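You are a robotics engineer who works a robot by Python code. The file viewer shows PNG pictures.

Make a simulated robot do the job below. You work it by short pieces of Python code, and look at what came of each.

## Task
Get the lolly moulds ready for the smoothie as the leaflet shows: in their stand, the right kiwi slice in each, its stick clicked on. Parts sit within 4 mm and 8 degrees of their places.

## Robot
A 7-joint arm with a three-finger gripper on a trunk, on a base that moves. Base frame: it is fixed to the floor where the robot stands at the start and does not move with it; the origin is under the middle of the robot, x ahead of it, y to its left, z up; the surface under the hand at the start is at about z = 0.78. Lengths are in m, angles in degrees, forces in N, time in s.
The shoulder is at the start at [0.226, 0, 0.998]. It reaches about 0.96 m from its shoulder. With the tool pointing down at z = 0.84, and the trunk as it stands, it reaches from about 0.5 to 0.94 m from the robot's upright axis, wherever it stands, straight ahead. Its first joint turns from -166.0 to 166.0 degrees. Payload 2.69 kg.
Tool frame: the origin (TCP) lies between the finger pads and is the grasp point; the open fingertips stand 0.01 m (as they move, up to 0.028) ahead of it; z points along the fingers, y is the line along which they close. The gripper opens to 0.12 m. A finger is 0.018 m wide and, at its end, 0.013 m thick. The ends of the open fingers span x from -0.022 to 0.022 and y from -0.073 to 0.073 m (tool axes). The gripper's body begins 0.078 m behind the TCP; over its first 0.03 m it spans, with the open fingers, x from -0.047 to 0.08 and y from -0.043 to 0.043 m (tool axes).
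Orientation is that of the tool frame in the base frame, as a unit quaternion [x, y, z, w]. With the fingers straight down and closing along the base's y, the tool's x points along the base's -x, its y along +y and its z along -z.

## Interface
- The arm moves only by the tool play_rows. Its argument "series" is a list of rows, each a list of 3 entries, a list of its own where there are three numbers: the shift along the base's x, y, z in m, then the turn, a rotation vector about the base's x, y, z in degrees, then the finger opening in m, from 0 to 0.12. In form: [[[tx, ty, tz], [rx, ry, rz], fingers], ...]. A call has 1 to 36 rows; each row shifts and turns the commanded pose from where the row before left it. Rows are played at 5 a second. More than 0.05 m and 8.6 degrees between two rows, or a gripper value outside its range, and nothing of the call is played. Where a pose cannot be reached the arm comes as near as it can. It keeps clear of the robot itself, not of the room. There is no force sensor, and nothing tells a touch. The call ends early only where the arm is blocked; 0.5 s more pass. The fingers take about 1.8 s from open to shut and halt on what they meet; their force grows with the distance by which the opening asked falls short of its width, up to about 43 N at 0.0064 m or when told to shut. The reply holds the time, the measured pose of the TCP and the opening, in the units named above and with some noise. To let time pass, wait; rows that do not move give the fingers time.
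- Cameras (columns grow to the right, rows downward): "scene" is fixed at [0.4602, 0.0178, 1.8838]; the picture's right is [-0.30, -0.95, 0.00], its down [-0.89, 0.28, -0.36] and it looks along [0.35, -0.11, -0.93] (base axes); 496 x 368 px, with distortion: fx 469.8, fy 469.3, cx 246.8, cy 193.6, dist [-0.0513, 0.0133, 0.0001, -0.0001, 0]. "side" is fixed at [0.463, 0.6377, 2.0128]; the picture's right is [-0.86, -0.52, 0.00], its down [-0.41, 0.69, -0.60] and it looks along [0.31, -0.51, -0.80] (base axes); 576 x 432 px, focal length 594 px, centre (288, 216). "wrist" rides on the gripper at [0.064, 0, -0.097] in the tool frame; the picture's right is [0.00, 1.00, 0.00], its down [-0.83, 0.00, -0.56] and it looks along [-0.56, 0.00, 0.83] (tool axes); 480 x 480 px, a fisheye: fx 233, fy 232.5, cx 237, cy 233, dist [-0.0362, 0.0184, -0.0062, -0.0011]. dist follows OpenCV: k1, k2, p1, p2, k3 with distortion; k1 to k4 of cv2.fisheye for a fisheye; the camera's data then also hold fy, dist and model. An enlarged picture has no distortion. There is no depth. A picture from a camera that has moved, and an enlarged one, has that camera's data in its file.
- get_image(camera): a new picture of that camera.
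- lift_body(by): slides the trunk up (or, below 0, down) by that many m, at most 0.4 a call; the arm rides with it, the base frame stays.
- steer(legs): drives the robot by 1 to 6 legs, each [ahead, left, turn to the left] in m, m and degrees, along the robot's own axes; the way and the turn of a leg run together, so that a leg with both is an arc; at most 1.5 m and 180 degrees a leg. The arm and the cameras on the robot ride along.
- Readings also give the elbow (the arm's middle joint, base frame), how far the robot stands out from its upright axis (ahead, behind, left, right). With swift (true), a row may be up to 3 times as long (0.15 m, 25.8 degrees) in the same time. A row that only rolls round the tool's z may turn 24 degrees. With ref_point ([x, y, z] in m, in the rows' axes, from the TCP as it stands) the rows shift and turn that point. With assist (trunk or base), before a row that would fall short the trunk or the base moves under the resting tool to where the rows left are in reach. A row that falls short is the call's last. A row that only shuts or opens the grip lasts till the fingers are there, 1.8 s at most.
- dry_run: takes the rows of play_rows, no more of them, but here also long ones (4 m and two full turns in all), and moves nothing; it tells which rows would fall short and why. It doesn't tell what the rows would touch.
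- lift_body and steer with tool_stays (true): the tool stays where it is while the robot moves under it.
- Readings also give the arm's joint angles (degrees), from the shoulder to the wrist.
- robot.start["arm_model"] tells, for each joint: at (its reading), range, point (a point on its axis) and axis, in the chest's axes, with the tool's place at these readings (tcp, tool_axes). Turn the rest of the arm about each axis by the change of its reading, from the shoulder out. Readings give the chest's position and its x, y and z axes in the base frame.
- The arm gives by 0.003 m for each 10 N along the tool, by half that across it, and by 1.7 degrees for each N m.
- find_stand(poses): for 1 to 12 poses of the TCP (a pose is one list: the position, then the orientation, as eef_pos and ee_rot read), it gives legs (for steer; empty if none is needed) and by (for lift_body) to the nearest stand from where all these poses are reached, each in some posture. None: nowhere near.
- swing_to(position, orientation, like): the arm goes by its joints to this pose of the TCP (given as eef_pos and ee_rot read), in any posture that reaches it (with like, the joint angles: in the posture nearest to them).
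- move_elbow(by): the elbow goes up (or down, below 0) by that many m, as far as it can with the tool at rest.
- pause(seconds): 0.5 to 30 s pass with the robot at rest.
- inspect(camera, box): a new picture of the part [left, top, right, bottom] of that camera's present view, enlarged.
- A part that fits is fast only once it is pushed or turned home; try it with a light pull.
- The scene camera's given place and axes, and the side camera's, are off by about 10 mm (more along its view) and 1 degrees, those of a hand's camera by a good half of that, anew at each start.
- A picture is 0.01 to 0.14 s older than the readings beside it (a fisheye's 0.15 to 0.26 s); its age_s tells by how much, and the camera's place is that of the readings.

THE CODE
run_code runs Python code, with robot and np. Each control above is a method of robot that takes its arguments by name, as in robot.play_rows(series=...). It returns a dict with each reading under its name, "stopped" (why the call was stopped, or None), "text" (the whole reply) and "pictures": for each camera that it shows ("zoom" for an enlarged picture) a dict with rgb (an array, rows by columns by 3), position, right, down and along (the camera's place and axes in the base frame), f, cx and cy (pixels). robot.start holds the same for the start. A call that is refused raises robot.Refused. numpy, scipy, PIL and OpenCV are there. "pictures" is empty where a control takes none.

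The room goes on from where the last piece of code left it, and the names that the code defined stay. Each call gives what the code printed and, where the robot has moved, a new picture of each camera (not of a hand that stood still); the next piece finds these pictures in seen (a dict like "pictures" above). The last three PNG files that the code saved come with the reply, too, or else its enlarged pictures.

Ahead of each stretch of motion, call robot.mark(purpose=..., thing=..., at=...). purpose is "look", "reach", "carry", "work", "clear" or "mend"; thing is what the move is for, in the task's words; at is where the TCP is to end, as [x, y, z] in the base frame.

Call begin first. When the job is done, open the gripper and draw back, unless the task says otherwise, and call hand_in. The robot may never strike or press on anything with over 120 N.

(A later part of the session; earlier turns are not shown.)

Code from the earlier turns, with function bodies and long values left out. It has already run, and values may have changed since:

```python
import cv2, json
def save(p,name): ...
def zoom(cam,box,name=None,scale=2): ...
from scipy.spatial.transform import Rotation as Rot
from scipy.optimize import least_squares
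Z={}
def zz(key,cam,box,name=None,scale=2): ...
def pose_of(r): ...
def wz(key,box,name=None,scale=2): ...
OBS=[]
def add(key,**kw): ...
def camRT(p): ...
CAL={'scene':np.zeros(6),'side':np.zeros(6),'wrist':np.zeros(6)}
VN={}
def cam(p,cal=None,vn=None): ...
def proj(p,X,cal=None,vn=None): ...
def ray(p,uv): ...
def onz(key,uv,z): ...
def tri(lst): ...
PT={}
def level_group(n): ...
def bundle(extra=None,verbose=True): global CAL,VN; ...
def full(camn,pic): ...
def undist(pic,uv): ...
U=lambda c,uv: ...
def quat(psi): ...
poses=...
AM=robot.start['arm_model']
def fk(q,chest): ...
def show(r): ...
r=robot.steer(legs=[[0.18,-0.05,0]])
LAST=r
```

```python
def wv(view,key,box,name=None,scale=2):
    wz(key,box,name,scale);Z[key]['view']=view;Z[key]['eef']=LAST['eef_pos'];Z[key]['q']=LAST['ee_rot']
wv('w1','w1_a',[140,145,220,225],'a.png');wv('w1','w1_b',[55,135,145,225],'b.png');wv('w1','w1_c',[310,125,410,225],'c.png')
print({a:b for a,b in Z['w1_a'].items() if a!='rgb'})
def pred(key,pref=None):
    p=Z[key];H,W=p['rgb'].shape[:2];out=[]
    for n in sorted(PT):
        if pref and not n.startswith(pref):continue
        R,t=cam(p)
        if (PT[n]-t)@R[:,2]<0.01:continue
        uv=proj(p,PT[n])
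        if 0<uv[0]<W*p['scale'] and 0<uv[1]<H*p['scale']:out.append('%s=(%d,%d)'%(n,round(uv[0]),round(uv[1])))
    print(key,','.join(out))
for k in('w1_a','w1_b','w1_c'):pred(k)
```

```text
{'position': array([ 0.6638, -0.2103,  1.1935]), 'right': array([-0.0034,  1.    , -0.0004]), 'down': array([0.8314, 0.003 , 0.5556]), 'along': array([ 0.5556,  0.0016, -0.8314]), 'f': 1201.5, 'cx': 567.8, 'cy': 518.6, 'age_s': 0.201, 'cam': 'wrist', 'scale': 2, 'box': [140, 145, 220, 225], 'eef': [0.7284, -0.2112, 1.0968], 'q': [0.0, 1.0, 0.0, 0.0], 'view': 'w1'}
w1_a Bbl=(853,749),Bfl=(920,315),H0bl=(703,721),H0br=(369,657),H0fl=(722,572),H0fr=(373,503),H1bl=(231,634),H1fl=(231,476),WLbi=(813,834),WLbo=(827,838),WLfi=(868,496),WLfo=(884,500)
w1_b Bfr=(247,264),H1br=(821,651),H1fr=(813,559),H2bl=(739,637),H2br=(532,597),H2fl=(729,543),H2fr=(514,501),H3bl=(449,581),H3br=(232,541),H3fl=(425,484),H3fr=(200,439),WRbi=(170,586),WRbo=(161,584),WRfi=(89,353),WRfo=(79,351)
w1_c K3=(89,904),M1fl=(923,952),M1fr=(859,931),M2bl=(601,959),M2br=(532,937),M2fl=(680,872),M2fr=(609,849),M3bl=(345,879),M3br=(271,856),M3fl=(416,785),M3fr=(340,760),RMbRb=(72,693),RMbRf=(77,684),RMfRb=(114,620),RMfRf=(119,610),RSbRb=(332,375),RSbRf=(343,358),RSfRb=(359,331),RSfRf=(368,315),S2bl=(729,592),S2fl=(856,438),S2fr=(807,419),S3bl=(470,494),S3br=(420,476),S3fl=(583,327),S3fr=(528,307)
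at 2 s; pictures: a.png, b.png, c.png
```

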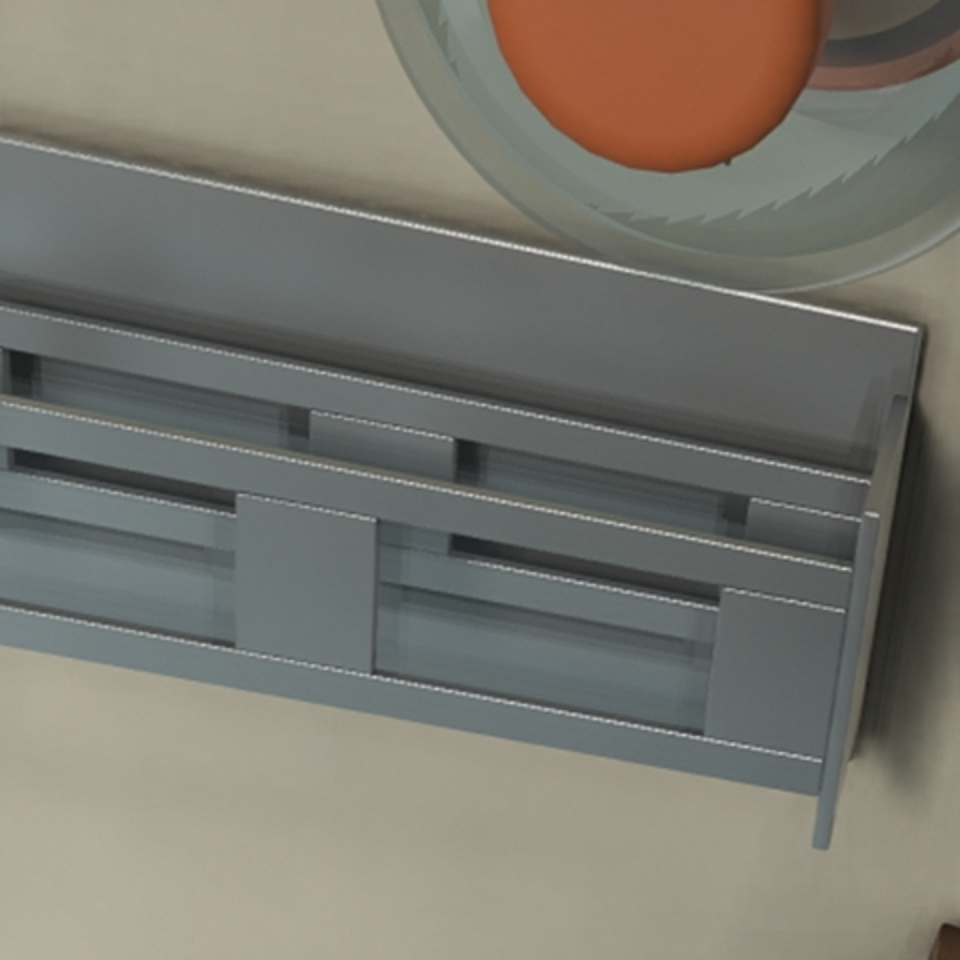

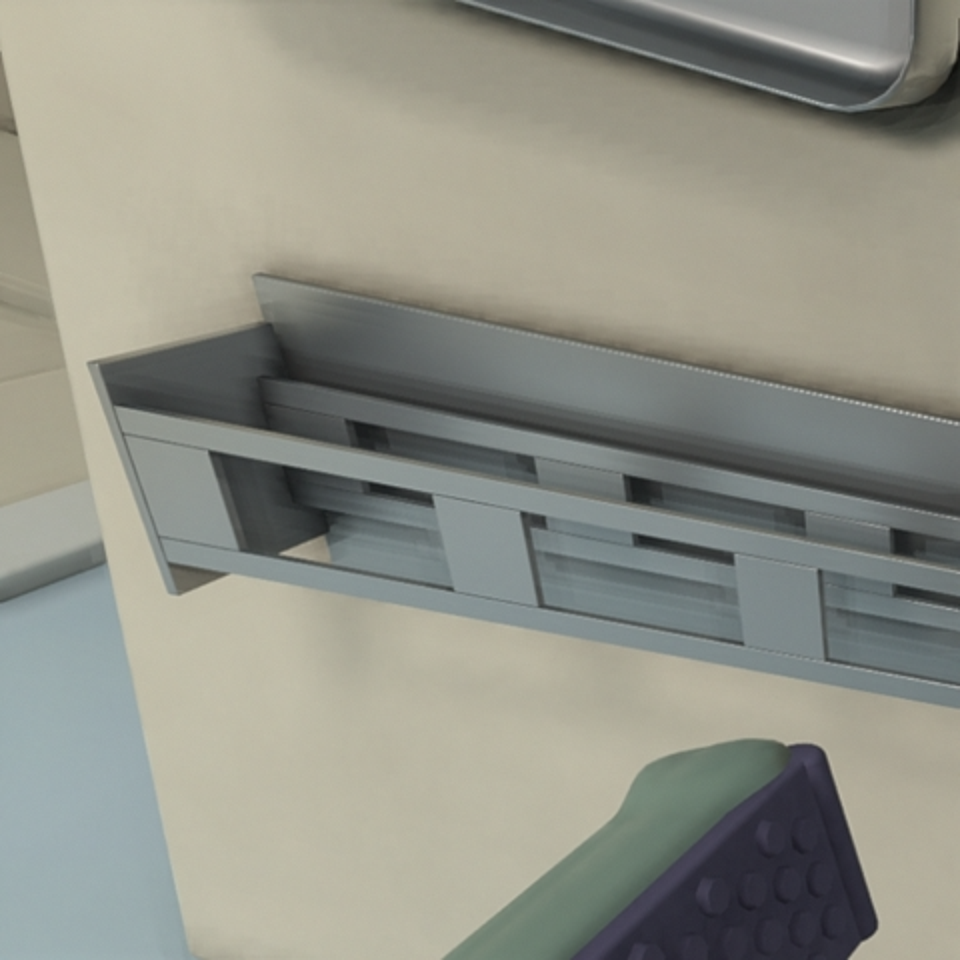

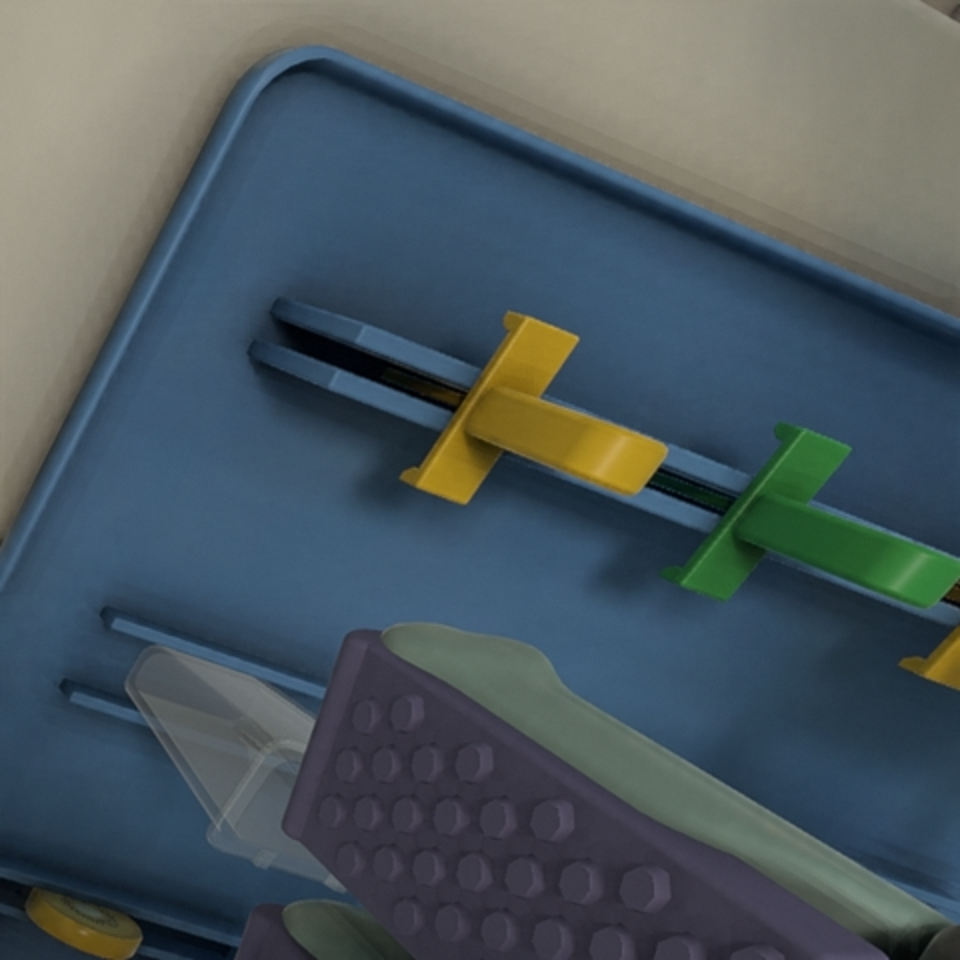

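```python
add('w1_a',H0fr=(377,519),H0br=(372,673),H0fl=(724,588),H0bl=(704,736),H1fl=(236,493),H1bl=(236,649),Bfl=(920,329),WLfi=(865,512),WLfo=(878,514),WLbi=(813,846),WLbo=(827,849))
add('w1_b',Bfr=(253,274),H1fr=(818,569),H1br=(826,660),H2fl=(734,553),H2bl=(744,645),H2fr=(520,511),H2br=(538,606),H3fl=(432,493),H3bl=(455,590),H3fr=(208,450),H3br=(239,551),WRfo=(88,361),WRfi=(98,363),WRbo=(169,593),WRbi=(178,595))
add('w1_c',S3fr=(524,316),S3fl=(579,338),S3br=(414,487),S3bl=(466,504),S2fr=(799,428),S2fl=(851,448),S2br=(679,584),S2bl=(724,601),RSfRf=(364,325),RSfRb=(354,342),RSbRf=(338,370),RSbRb=(329,387),RMfRf=(115,619),RMfRb=(110,629),RMbRf=(73,693),RMbRb=(68,702))
s,idx=bundle()
def cen(n):return np.mean([PT[n+c] for c in('bl','br','fl','fr')],0)
def summary():
    for n in ['H0','H1','H2','H3','M0','M1','M2','M3']:print(n,cen(n))
    for i in range(4):print('S',i,(PT['S%dbl'%i]+PT['S%dfr'%i])/2,'K',PT['K%d'%i])
    d=cen('H0')-cen('H3');print('stand yaw',np.degrees(np.arctan2(-d[0],d[1])),np.linalg.norm(d)/3)
    d=cen('M0')-cen('M3');print('tray yaw',np.degrees(np.arctan2(-d[0],d[1])),np.linalg.norm(d)/3,'base',PT['Bfl'][2])
summary()
zl=cen('M3')[2]
# rim of M3 in scene
for z in (zl-0.003,):
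    a=onz('sc_tr1',(487,455),z);b=onz('sc_tr1',(794,455),z);c=onz('sc_tr1',(640,369),z);d=onz('sc_tr1',(640,538),z)
    print('rim',np.linalg.norm(a-b),np.linalg.norm(c-d),(a+b)/2,(c+d)/2)
    a=onz('sc_tr1',(511,455),z);b=onz('sc_tr1',(771,455),z);c=onz('sc_tr1',(640,391),z);d=onz('sc_tr1',(640,516),z)
    print('inner',np.linalg.norm(a-b),np.linalg.norm(c-d))
zk=PT['K3'][2]
print('kiwi dia',np.linalg.norm(onz('sc_tr1',(577,195),zk)-onz('sc_tr1',(770,195),zk)),'thick',np.linalg.norm(onz('sc_tr1',(674,149),zk+.018)-onz('sc_tr1',(674,187),zk+.018)))
print('handle top',tri([('sc_tr3',(627,285)),('si_tr3',(708,183))]))
print('mould bottom',np.linalg.norm(onz('sc_tr1',(562,615),0.79)-onz('sc_tr1',(785,615),0.79)))
zz('lf','scene',[190,98,222,122],'a.png')
zz('lf2','side',[200,165,260,210],'b.png')
```

```text
scene [-11.4435   0.426   -7.627 ] [-0.3472  0.0056  0.224 ]
side [  4.0864  -1.5037 -11.6578] [ 0.1327 -0.0788 -0.0501]
wrist [-2.6229 -0.4292  3.3362] [ 0.3382 -0.116  -0.065 ]
w0 [ 0.2713 -0.0523 -0.1489] [ 0.0165  0.0202 -0.0054]
w1 [-0.2527 -0.0036  0.1048] [-0.024   0.0046  0.0068]
sc_st1 rms 1.5 max 2.9 WLfo | sc_st2 rms 0.6 max 0.9 H2bl | si_st1 rms 1.2 max 1.9 H0br | si_st2 rms 0.8 max 1.4 WRfi | sc_tr1 rms 1.0 max 1.9 RMbRb | sc_tr2 rms 1.1 max 2.1 K0 | si_tr1 rms 0.8 max 1.4 M3fr | si_tr2 rms 0.9 max 1.6 K0 | sc_tr4 rms 1.0 max 2.2 RSbLf | sc_tr3 rms 1.2 max 2.3 S2fl | si_tr4 rms 0.8 max 1.7 RSbLf | si_tr3 rms 1.3 max 2.2 S2fl | w0_a rms 1.0 max 1.9 H0bl | w0_b rms 1.3 max 2.4 S3fr | w0_c rms 1.0 max 1.2 K1 | w1_a rms 1.0 max 2.3 WLfo | w1_b rms 0.8 max 1.7 H1br | w1_c rms 1.1 max 2.0 S3fr | 
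H0 [ 0.8207 -0.3067  0.8387]
H1 [ 0.8057 -0.3797  0.8387]
H2 [ 0.7906 -0.4527  0.8387]
H3 [ 0.7755 -0.5255  0.8386]
M0 [0.9125 0.2364 0.8804]
M1 [0.8863 0.1547 0.8804]
M2 [0.8602 0.0731 0.8805]
M3 [ 0.8341 -0.0083  0.8805]
S 0 [0.8162 0.2673 0.835 ] K [0.989  0.2123 0.8004]
S 1 [0.79   0.1856 0.8351] K [0.9626 0.1307 0.8003]
S 2 [0.7639 0.104  0.8348] K [0.9365 0.0493 0.8006]
S 3 [0.7378 0.0222 0.8353] K [ 0.9104 -0.0327  0.8003]
stand yaw -11.674752338611004 0.07448122565093873
tray yaw -17.74652651145787 0.08565144069548182 base 0.7829778259129591
rim 0.05840284751511679 0.034188986373405755 [ 0.8329 -0.008   0.8775] [ 0.8333 -0.008   0.8775]
inner 0.04946168274538862 0.025287343283073097
kiwi dia 0.04021529998063273 thick 0.008457094884250648
handle top [0.7386 0.022  0.8859]
mould bottom 0.045594907235697285
at 2 s; pictures: a.png, b.png
```

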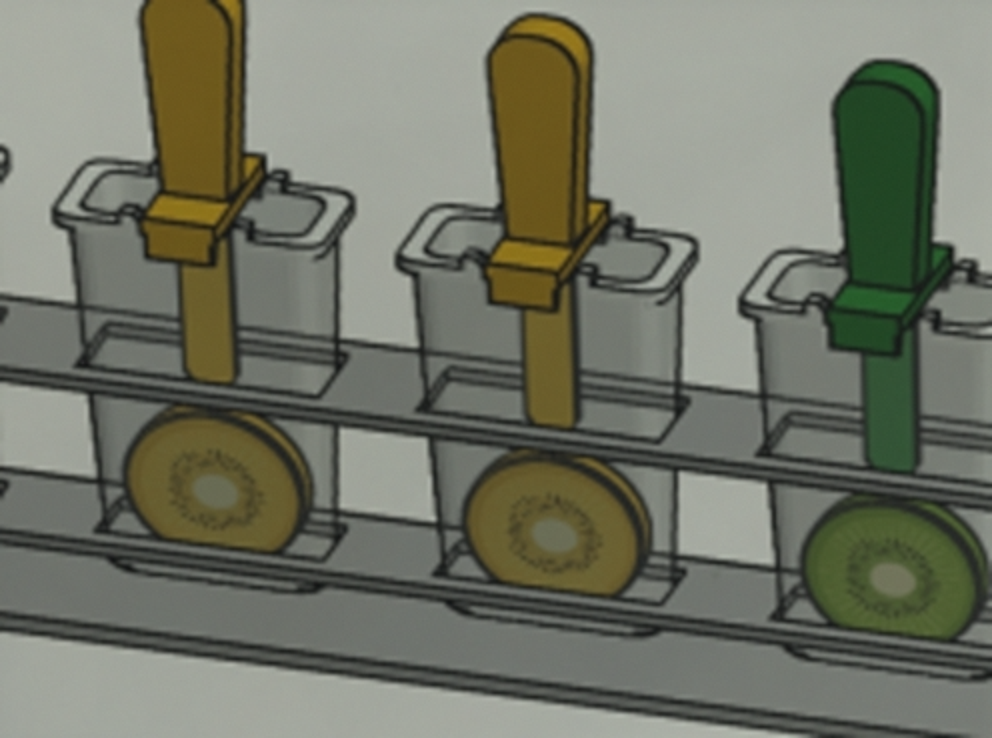

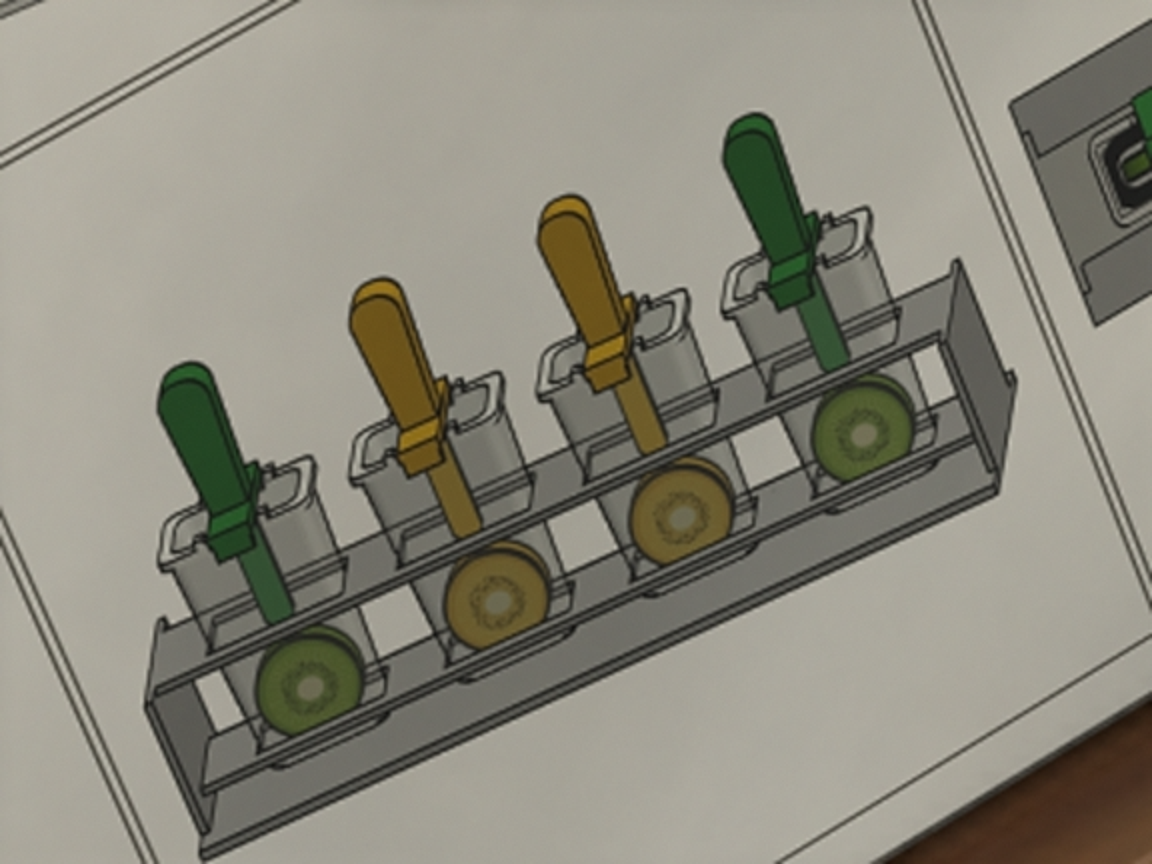

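```python
R0=Rot.from_quat([0,1,0,0])
def RY(psi):return Rot.from_euler('z',psi,degrees=True)*R0
CMD={'p':np.array([0.7284,-0.2112,1.0968]),'R':R0,'g':0.12}
LOG=[]
def rounded(P,rad):
    P=[np.array(p,float) for p in P];out=[P[0]]
    for i in range(1,len(P)-1):
        a,b,c=P[i-1],P[i],P[i+1];la=np.linalg.norm(b-a);lc=np.linalg.norm(c-b)
        rr=rad[i-1] if hasattr(rad,'__len__') else rad
        ra=min(rr,la*(1.0 if i==1 else .5));rc=min(rr,lc*(1.0 if i==len(P)-2 else .5))
        s=b+(a-b)/la*ra;e=b+(c-b)/lc*rc
        for t in np.linspace(0,1,21):out.append((1-t)**2*s+2*t*(1-t)*b+t*t*e)
    out.append(P[-1]);out=np.array(out)
    keep=np.r_[True,np.linalg.norm(np.diff(out,axis=0),axis=1)>1e-7];return out[keep]
def plan(way,R=None,g=None,vmax=0.04,acc=0.014,rad=0.05,rwin=(0,1),gwin=(0,1),vend=None,start=None):
    st=start or CMD
    R=st['R'] if R is None else R;g=st['g'] if g is None else g
    C=rounded([st['p']]+list(way),rad);S=np.r_[0,np.cumsum(np.linalg.norm(np.diff(C,axis=0),axis=1))];L=S[-1]
    rv=(R*st['R'].inv()).as_rotvec();ang=np.degrees(np.linalg.norm(rv))
    if ang>1:vmax=min(vmax,7.8*L*(rwin[1]-rwin[0])/ang)
    ss=np.linspace(0,L,600);v=np.minimum(vmax,np.minimum(np.sqrt(2*acc*ss+(acc*.5)**2),np.sqrt(2*(vend or acc)*(L-ss)+((vend or acc)*.5)**2)))
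    tt=np.r_[0,np.cumsum(np.diff(ss)/(0.5*(v[1:]+v[:-1])))];n=max(1,int(np.ceil(tt[-1])))
    sk=np.interp(np.arange(1,n+1)*tt[-1]/n,tt,ss);rows=[];pp=st['p'];fr=0
    for s_ in sk:
        p=np.array([np.interp(s_,S,C[:,i]) for i in range(3)]);u=s_/L
        f=np.clip((u-rwin[0])/(rwin[1]-rwin[0]),0,1);fg=np.clip((u-gwin[0])/(gwin[1]-gwin[0]),0,1)
        gg=st['g']+(g-st['g'])*fg if gwin[1]-gwin[0]>0.011 and abs(g-st['g'])>0.05 else (g if u>=gwin[0] else st['g'])
        rows.append([[float(x) for x in p-pp],[float(x) for x in np.degrees(rv*(f-fr))],float(gg)]);pp=p;fr=f
    return rows,{'p':np.array(way[-1],float),'R':R,'g':g}
def toolpose(pic):
    R,t=camRT(pic);a=np.arctan2(0.5556,0.8314)
    M=np.array([[0,1,0],[-np.cos(a),0,-np.sin(a)],[-np.sin(a),0,np.cos(a)]]).T
    Rt=R@M.T;return t-Rt@np.array([0.064,0,-0.097]),Rot.from_matrix(Rt)
def play(rows,end=None,quiet=False):
    global LAST,CMD
    r=robot.play_rows(series=rows);LAST=r
    p=CMD['p'].copy();R=CMD['R']
    for a,b,g in rows:p=p+np.array(a);R=Rot.from_rotvec(np.radians(b))*R
    CMD={'p':p,'R':R,'g':rows[-1][2]}
    e=np.array(r['eef_pos'])-p;er=np.degrees((Rot.from_quat(r['ee_rot'])*R.inv()).as_rotvec())
    LOG.append((r['time_s'],p,r['eef_pos'],r['ee_rot']))
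    if not quiet:
        print('t',r['time_s'],'rows',len(rows),'stopped',r['stopped'],'cmd',p,'err mm',np.round(e*1000,1),'rot err',np.round(er,2),'gap',r['finger_gap'])
        print('   q',r['joint angles'],'elbow',r['elbow'],'chest',r['chest position'],'quat',r['ee_rot'])
    return r
def go(way,**kw):
    rows,end=plan(way,**kw);return play(rows)
YT=-17.75+90;YS=-11.67+90
m=cen('M3')
rows,end=plan([[m[0],m[1]-0.01,1.07],[m[0],m[1],0.945]],R=RY(YT),g=0.062,rad=0.12,rwin=(0,0.9))
print(len(rows),robot.dry_run(series=rows)['text'])
robot.mark(purpose='reach',thing='lolly mould',at=[float(m[0]),float(m[1]),0.88])
r=play(rows);print(r['pictures'].keys())
```

```text
12 every row is in reach
t 4.7 rows 12 stopped None cmd [ 0.8341 -0.0083  0.945 ] err mm [1.3 1.1 0.3] rot err [ 0.09  0.07 -0.07] gap 0.0616
   q [-63.4, 103.6, 71.3, 110.8, 70.2, 102.1, 56.1] elbow [0.5951, 0.2451, 1.0942] chest [0.3073, -0.049, 0.9992] quat [-0.589, 0.808, 0.001, 0.0]
dict_keys([])
at 5 s; pictures: scene, wrist, side
```

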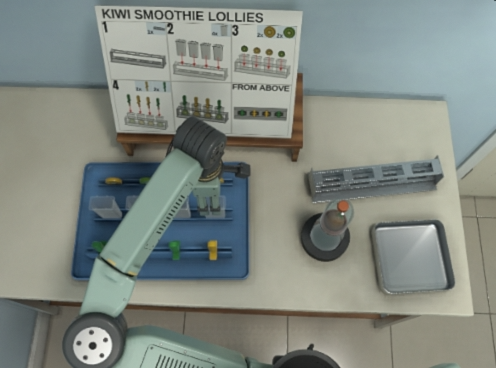

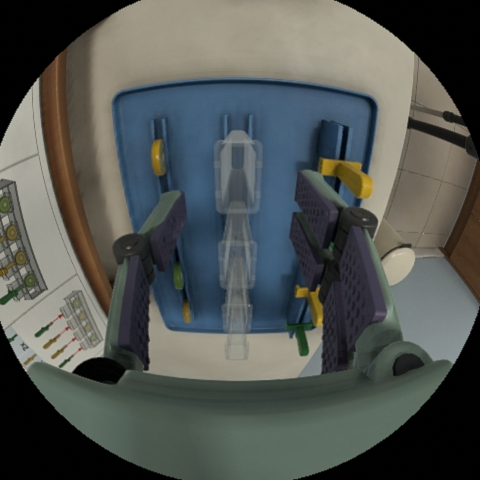

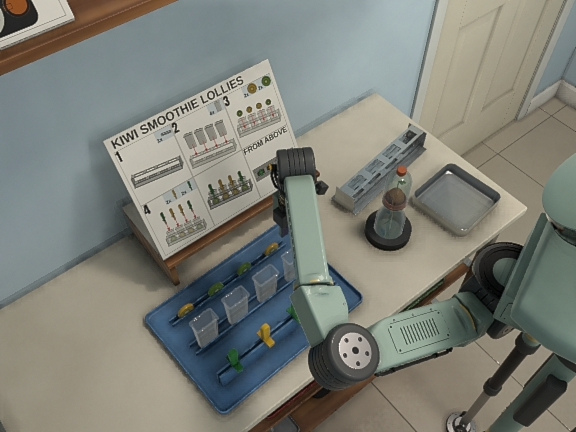

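```python
wv('w2','w2_a',[190,120,286,216],'a.png');wv('w2','w2_b',[295,115,385,205],'b.png');wv('w2','w2_c',[130,110,220,200],'c.png')
for k in('w2_a','w2_b','w2_c'):pred(k)
p,R=toolpose(Z['w2_a']);print(p,LAST['eef_pos'],np.degrees((R*CMD['R'].inv()).as_rotvec()))
for k in('w0_a','w1_a'):
    p,R=toolpose(Z[k]);print(p,np.degrees((R*R0.inv()).as_rotvec()))
```

```text
w2_a M3bl=(315,806),M3br=(305,530),M3fl=(672,807),M3fr=(694,531)
w2_b RSbRb=(432,272),RSbRf=(468,273),RSfRb=(527,271),RSfRf=(561,272),S3bl=(223,714),S3br=(248,590),S3fl=(551,714),S3fr=(592,587)
w2_c K3=(453,581),M3bl=(940,951),M3br=(932,695),RKbRb=(285,187),RKbRf=(316,185),RKfRb=(400,187),RKfRf=(432,185)
[ 0.8334 -0.0077  0.9449] [0.8354, -0.0072, 0.9453] [ 0.0844 -0.0284  0.2107]
[ 0.5458 -0.1609  1.0962] [-0.038   0.0159  0.2282]
[ 0.7278 -0.2101  1.0965] [-0.0211 -0.      0.1943]
at 5 s; pictures: a.png, b.png, c.png
```

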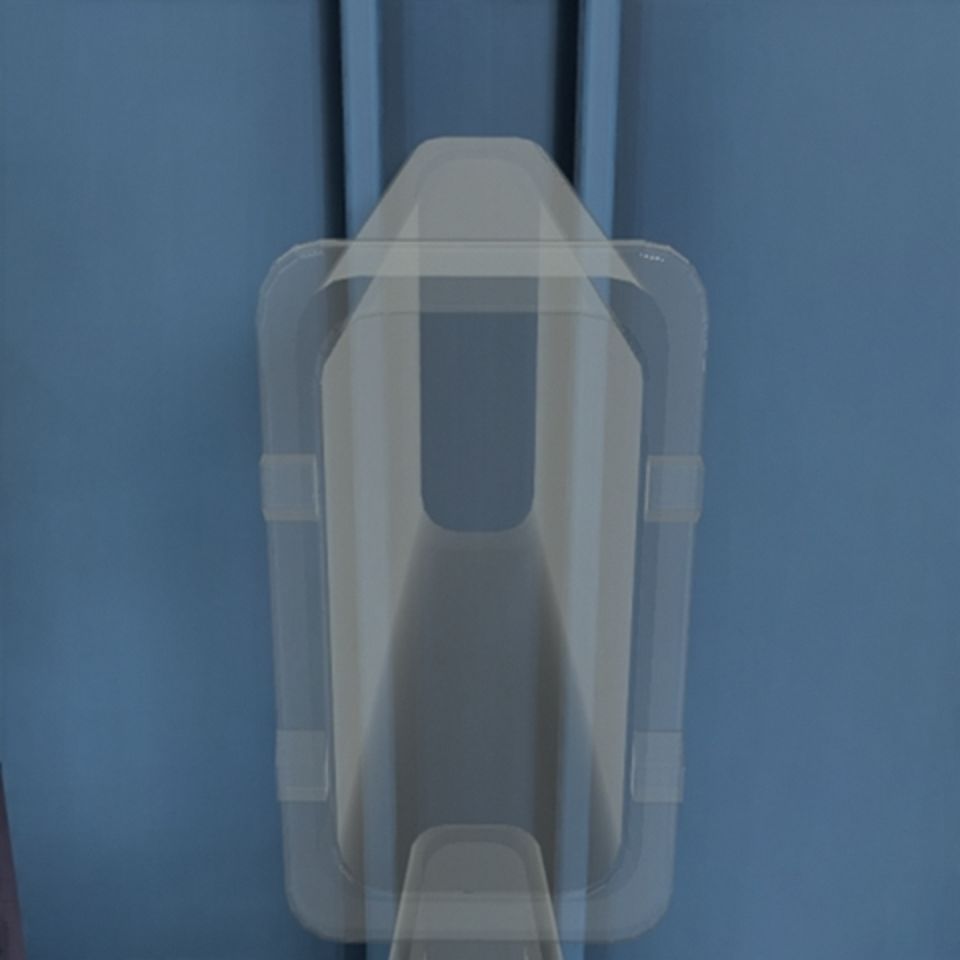

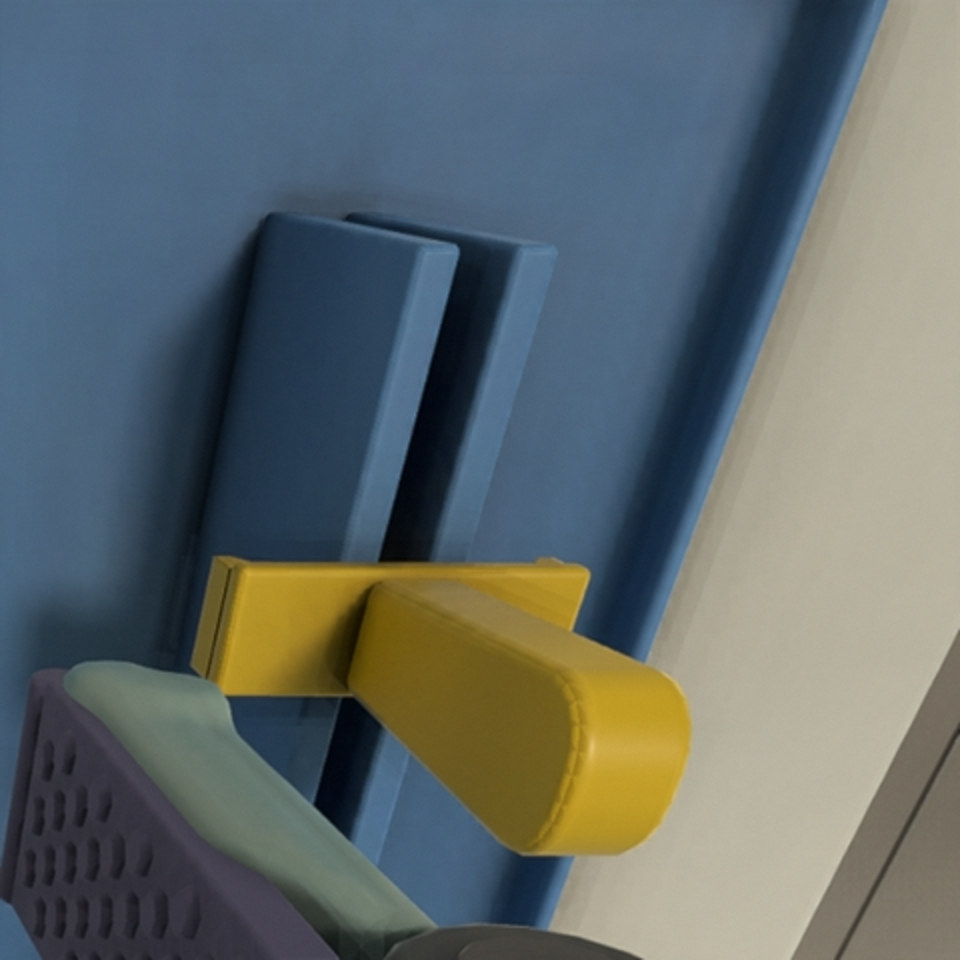

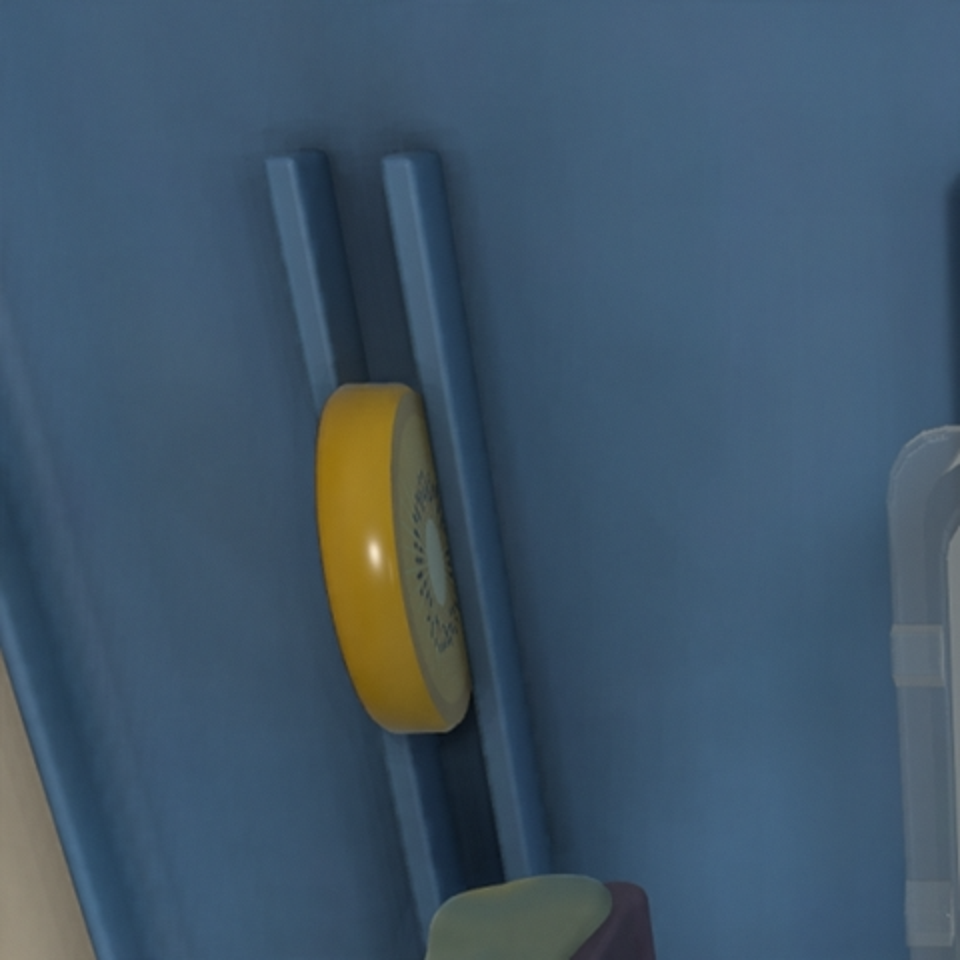

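```python
add('w2_a',M3br=(289,494),M3bl=(302,772),M3fr=(676,495),M3fl=(659,773))
add('w2_b',S3br=(238,565),S3bl=(212,694),S3fr=(590,567),RSbRb=(422,247),RSbRf=(458,247),RSfRb=(519,248),RSfRf=(556,248))
add('w2_c',RKbRb=(265,158),RKbRf=(294,158),RKfRb=(382,158),RKfRf=(412,158),K3=(436,562))
s,idx=bundle();summary()
wv('w2','w2_d',[130,180,220,270],'a.png');wv('w2','w2_e',[265,163,365,263],'b.png');wv('w2','w2_f',[165,225,315,375],'c.png');pred('w2_f')
```

```text
scene [-10.5308   0.2107  -6.6384] [-0.2427  0.0006  0.2796]
side [  3.8938  -1.8819 -10.5658] [ 0.186  -0.1167  0.0372]
wrist [-4.3392  0.8381  4.8736] [ 0.3276 -0.0725 -0.0197]
w0 [ 0.172  -0.0347 -0.2642] [-0.0157 -0.0106 -0.0303]
w1 [-0.1643 -0.0588  0.0801] [-0.0701 -0.0107 -0.0255]
w2 [0.006  0.0436 0.1371] [-0.0202  0.1012  0.0588]
sc_st1 rms 1.5 max 2.9 WLfo | sc_st2 rms 0.6 max 1.0 H1br | si_st1 rms 1.2 max 1.9 H0br | si_st2 rms 0.8 max 1.4 WRfi | sc_tr1 rms 1.0 max 1.8 RMbRb | sc_tr2 rms 1.1 max 2.0 K0 | si_tr1 rms 1.1 max 2.3 M3bl | si_tr2 rms 0.9 max 1.6 K0 | sc_tr4 rms 1.0 max 2.1 RSbLf | sc_tr3 rms 1.2 max 2.5 S2fl | si_tr4 rms 0.9 max 1.7 RSbLf | si_tr3 rms 1.5 max 2.3 S2fl | w0_a rms 1.0 max 1.9 H0bl | w0_b rms 1.7 max 3.6 S3fr | w0_c rms 1.1 max 1.3 K1 | w1_a rms 1.1 max 2.3 WLfo | w1_b rms 0.8 max 1.7 H1br | w1_c rms 1.1 max 1.5 RMfRf | w2_a rms 0.8 max 1.3 M3bl | w2_b rms 1.3 max 2.0 S3fr | w2_c rms 0.8 max 1.4 K3 | 
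H0 [ 0.8229 -0.3085  0.8378]
H1 [ 0.8078 -0.3815  0.8378]
H2 [ 0.7926 -0.4545  0.8379]
H3 [ 0.7774 -0.5273  0.8378]
M0 [0.9151 0.235  0.8796]
M1 [0.8889 0.1532 0.8796]
M2 [0.8626 0.0716 0.8797]
M3 [ 0.8364 -0.0099  0.8796]
S 0 [0.8189 0.2659 0.8341] K [0.9917 0.2108 0.7999]
S 1 [0.7925 0.1842 0.8342] K [0.9652 0.1292 0.7998]
S 2 [0.7663 0.1026 0.834 ] K [0.9391 0.0477 0.8   ]
S 3 [0.7401 0.0208 0.8345] K [ 0.9129 -0.0342  0.7998]
stand yaw -11.72975962350006 0.07451849490034952
tray yaw -17.81073368093311 0.08573984977081332 base 0.7820972433263959
w2_f K0=(194,478),K1=(159,272),M0bl=(398,770),M0br=(396,723),M0fl=(514,769),M0fr=(518,722),M1bl=(389,570),M1br=(386,503),M1fl=(527,570),M1fr=(531,504),M2bl=(376,286),M2br=(372,184),M2fl=(545,286),M2fr=(551,185),RKbLb=(172,540),RKbLf=(183,540),RKfLb=(212,540),RKfLf=(223,540),RMfLb=(492,542),RMfLf=(502,542),RSbLb=(764,653),RSbLf=(777,653),RSfLb=(800,653),RSfLf=(813,653),S0bl=(735,598),S0fl=(885,598),S0fr=(895,565),S1bl=(781,395),S1fl=(954,396),S2bl=(843,118),S2br=(858,56)
at 5 s; pictures: a.png, b.png, c.png
```

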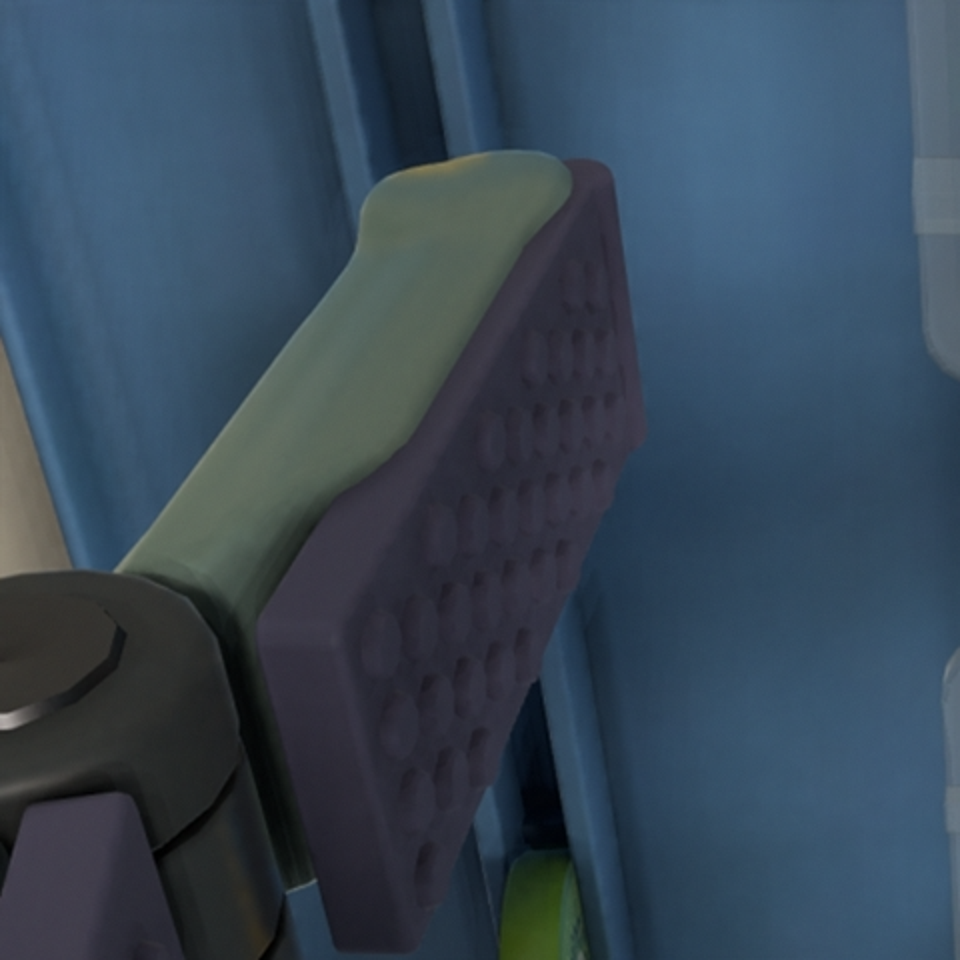

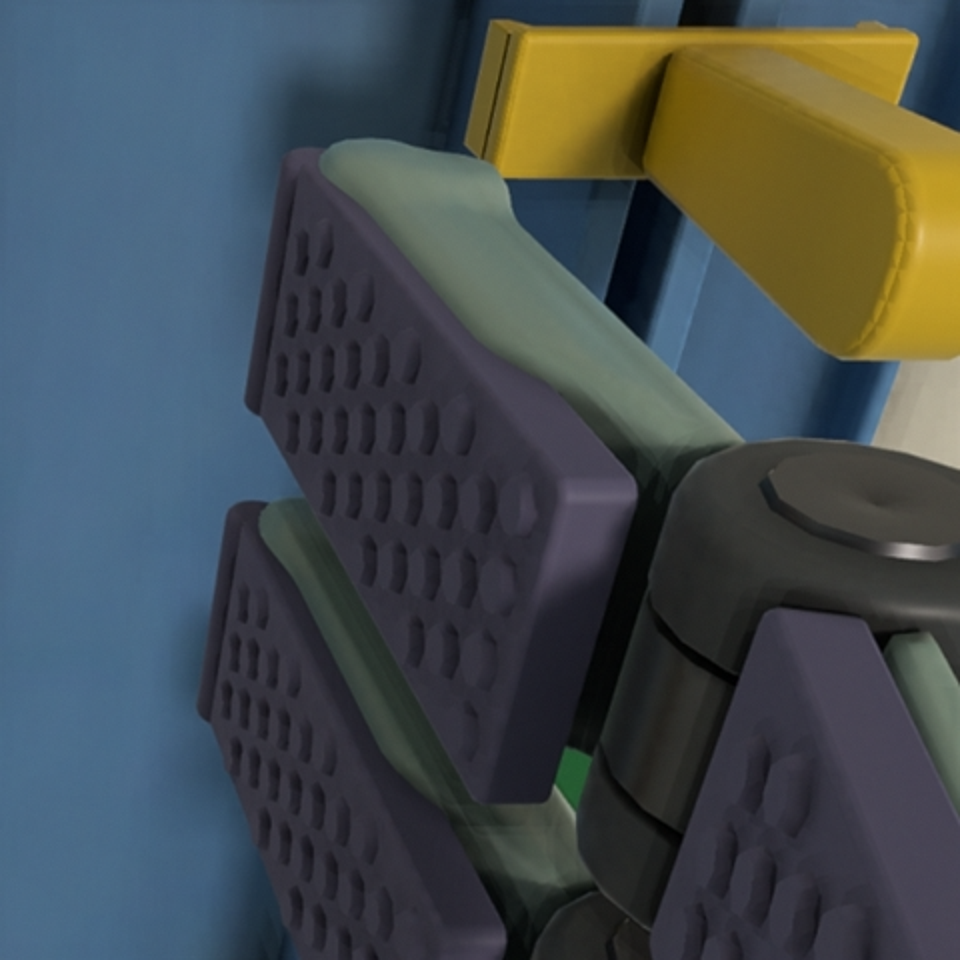

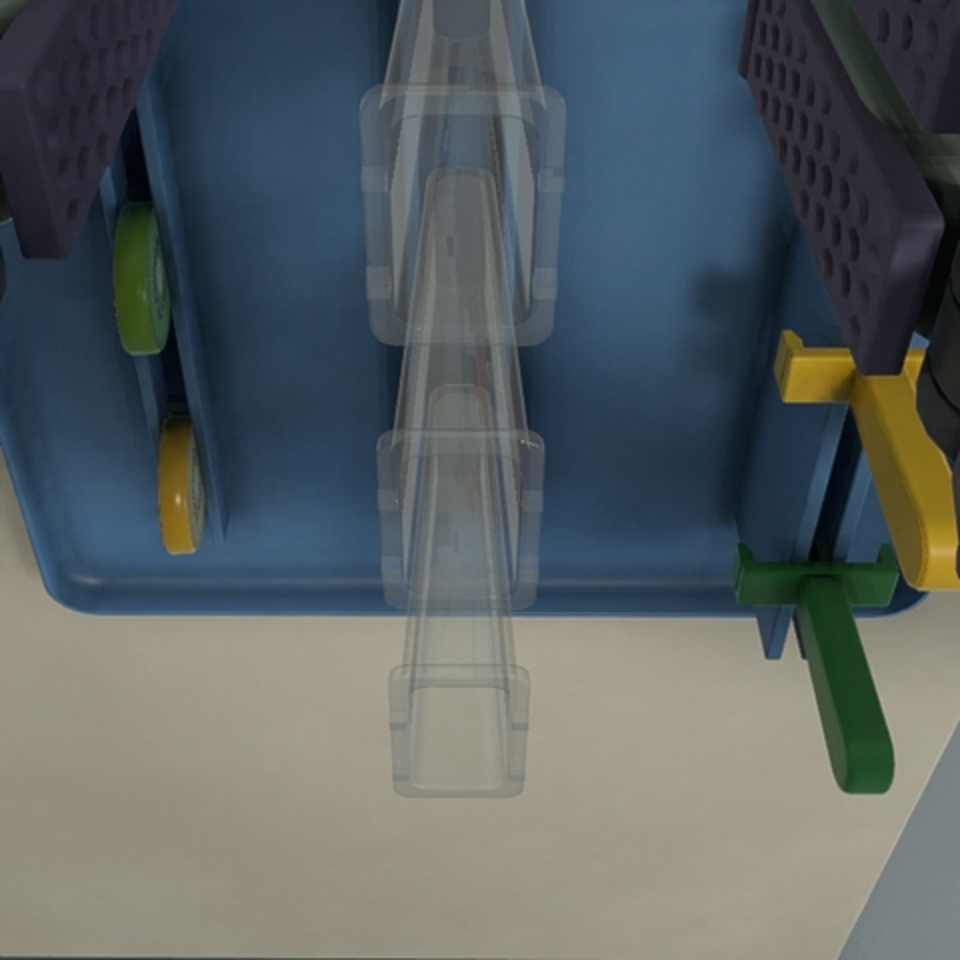

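```python
add('w2_f',M2br=(373,185),M2fr=(552,186),M2bl=(378,289),M2fl=(546,289),K1=(160,274),K0=(195,480),S0bl=(741,603),S0fl=(890,605),S1bl=(785,402))
s,idx=bundle(verbose=False);print(CAL['wrist'][:3]*1000,np.degrees(CAL['wrist'][3:]))
def toolf(key):
    p,R=toolpose(Z[key]);R=R*Rot.from_euler('z',0.21,degrees=True);return p,R
def tray_(key,uv):
    q=dict(Z[key]);q.pop('view',None)
    t,d=ray(q,uv);p,R=toolf(key);return R.inv().apply(t-p),R.inv().apply(d)
def tpl(key,uv,ax,val):
    t,d=tray_(key,uv);return t+d*(val-t[ax])/d[ax]
print(np.degrees((toolf('w2_a')[1]*CMD['R'].inv()).as_rotvec()),tray_('w2_a',(0,0))[0])
g=0.0308
for uv in[(611,165),(646,440),(338,640),(417,950)]:print('thumb',tpl('w2_d',uv,1,-g)*1000)
for uv in[(284,152),(245,408),(560,490),(480,800),(228,505),(197,716)]:print('fing',tpl('w2_e',uv,1,g)*1000)
p,R=toolf('w2_a');print('M3 in tool',R.inv().apply(cen('M3')-p)*1000)
```

```text
[-3.3796  2.2186  4.8705] [ 0.5113 -0.0845 -0.0488]
[ 0.0845 -0.0282  0.0007] [ 0.0594 -0.0036 -0.0942]
thumb [ 12.8987 -30.8     15.623 ]
thumb [ -3.8381 -30.8     15.3321]
thumb [ 15.1841 -30.8    -31.5757]
thumb [  0.0689 -30.8    -31.001 ]
fing [20.629  30.8    29.5161]
fing [ 1.6968 30.8    29.2399]
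fing [ 21.9992  30.8    -22.4498]
fing [  5.1199  30.8    -22.7317]
fing [-6.6319 30.8    29.7312]
fing [-25.8243  30.8     29.1571]
M3 in tool [ 1.0257 -2.5727 64.1268]
at 5 s; pictures: none, as the robot has not moved
```

```python
FO=[('w2_d',(611,165),0.009,-1,0.0616),('w2_d',(646,440),-0.009,-1,0.0616),
('w2_e',(284,152),0.022,1,0.0616),('w2_e',(245,408),0.004,1,0.0616),('w2_e',(228,505),-0.004,1,0.0616),('w2_e',(197,716),-0.022,1,0.0616),
('w1_b',(822,750),0.009,-1,0.12),('w1_b',(879,928),-0.009,-1,0.12),('w1_c',(345,634),0.022,1,0.12),('w1_c',(283,825),0.004,1,0.12),('w0_b',(829,510),-0.022,1,0.12),('w0_a',(343,243),-0.009,-1,0.12)]
TF={k:toolf(k) for k in {f[0] for f in FO}}
FZ={}
def extra(cal,vn,X,idx):
    r=[];zs={}
    for k,uv,x,sg,g in FO:
        p=Z[k];R,t=cam(p,cal,{});d=R@np.array([(uv[0]/2-p['cx'])/p['f'],(uv[1]/2-p['cy'])/p['f'],1])
        tp,Rt=TF[k];Ri=Rt.inv().as_matrix();t=Ri@(t-tp);d=Ri@d
        # depth by the gap's own scale
        zs.setdefault(g,[]).append((t,d,x,sg))
    for g,l in zs.items():
        A=np.array([[d[1]/d[2]] for t,d,x,sg in l]);b=np.array([sg*g/2-t[1]+t[2]*d[1]/d[2] for t,d,x,sg in l])
        zt=float((A[:,0]@b)/(A[:,0]@A[:,0]));FZ[g]=zt
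        for t,d,x,sg in l:
            P=t+d*(zt-t[2])/d[2];r+=[(P[0]-x)/0.0004,(P[1]-sg*g/2)/0.0003]
        if g==0.12:r.append((zt-0.010)/0.0008)
    return np.array(r)
s,idx=bundle(extra);summary();print(FZ,extra(CAL,VN,None,None))
p,R=toolf('w2_a');print('M3 in tool',R.inv().apply(cen('M3')-p)*1000)
```

```text
scene [-14.3658   0.2752   1.5793] [-0.3717  0.1192  0.1477]
side [2.9525 1.7969 0.76  ] [ 0.207  -0.0459 -0.1222]
wrist [-1.6669  1.3351  7.7998] [ 0.5785 -0.0458 -0.0672]
w0 [ 0.2854 -0.2154 -0.0492] [-0.0481 -0.0676 -0.0273]
w1 [-0.7752 -0.0294 -0.138 ] [-0.0629  0.0351  0.0248]
w2 [0.3941 0.1759 0.2029] [-0.0395  0.1254  0.0269]
sc_st1 rms 1.6 max 3.0 WLfo | sc_st2 rms 0.6 max 1.0 WRbo | si_st1 rms 1.2 max 1.9 H0br | si_st2 rms 0.9 max 1.7 WRfi | sc_tr1 rms 1.1 max 1.8 RMbRb | sc_tr2 rms 1.1 max 2.5 K0 | si_tr1 rms 1.1 max 2.4 M3fr | si_tr2 rms 0.9 max 1.7 K0 | sc_tr4 rms 1.0 max 2.2 RSbLf | sc_tr3 rms 1.3 max 2.3 RSbRf | si_tr4 rms 0.9 max 1.7 RSbLf | si_tr3 rms 1.4 max 2.3 S2fl | w0_a rms 1.0 max 1.9 H0bl | w0_b rms 1.6 max 3.4 S3fr | w0_c rms 1.0 max 1.2 K0 | w1_a rms 1.1 max 2.3 WLfo | w1_b rms 0.9 max 1.8 H1br | w1_c rms 1.1 max 1.4 RMfRf | w2_a rms 0.9 max 1.5 M3bl | w2_b rms 1.5 max 2.1 S3br | w2_c rms 0.9 max 1.2 K3 | w2_f rms 1.0 max 2.1 S0bl | 
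H0 [ 0.8216 -0.3049  0.8372]
H1 [ 0.8068 -0.3775  0.8372]
H2 [ 0.7919 -0.45    0.8372]
H3 [ 0.777  -0.5225  0.8371]
M0 [0.9119 0.2347 0.8787]
M1 [0.8861 0.1536 0.8788]
M2 [0.8602 0.0726 0.8789]
M3 [ 0.8344 -0.0083  0.8788]
S 0 [0.8162 0.2652 0.834 ] K [0.9879 0.2106 0.7992]
S 1 [0.7903 0.1842 0.8342] K [0.9617 0.1296 0.7991]
S 2 [0.7646 0.1032 0.8337] K [0.936  0.0488 0.7995]
S 3 [0.7389 0.022  0.8342] K [ 0.9102 -0.0325  0.7992]
stand yaw -11.588116344221197 0.07407174947584731
tray yaw -17.681203473001734 0.08500255644585254 base 0.7819905962323671
{0.0616: 0.02587550953353668, 0.12: 0.009874421738777076} [ 0.1384 -0.018   0.1136 -0.2189 -0.0739 -0.1684 -0.1609  0.0932  0.7204 -0.33   -0.5106  0.1935 -1.026  -0.3014  0.0203  0.215  -0.8382 -0.5199  0.9978
  0.2494 -0.0198  0.2422  0.8451  0.0591 -0.157 ]
M3 in tool [ 0.2941 -1.12   66.0998]
at 5 s; pictures: none, as the robot has not moved
```

```python
YT=-17.68+90;YS=-11.59+90
OFF=np.array([0.0006,-0.0005,0.0])
def grip(g):return [[[0,0,0],[0,0,0],float(g)]]
m=cen('M3')+OFF;ZG=0.882
rows,end=plan([[m[0],m[1],ZG]],R=RY(YT),g=0.052,vmax=0.03,acc=0.012)
r=play(rows+grip(0.030))
wv('w3','w3_a',[170,130,310,270],'a.png')
```

```text
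t 7.0 rows 5 stopped None cmd [ 0.835  -0.0088  0.882 ] err mm [2.4 0.4 1. ] rot err [ 0.09  0.07 -0.14] gap 0.0332
   q [-64.0, 99.1, 77.4, 114.8, 76.3, 97.5, 55.1] elbow [0.5923, 0.2551, 1.0623] chest [0.3073, -0.0491, 0.9992] quat [-0.589, 0.808, 0.001, 0.0]
at 7 s; pictures: scene, wrist, side, a.png
```

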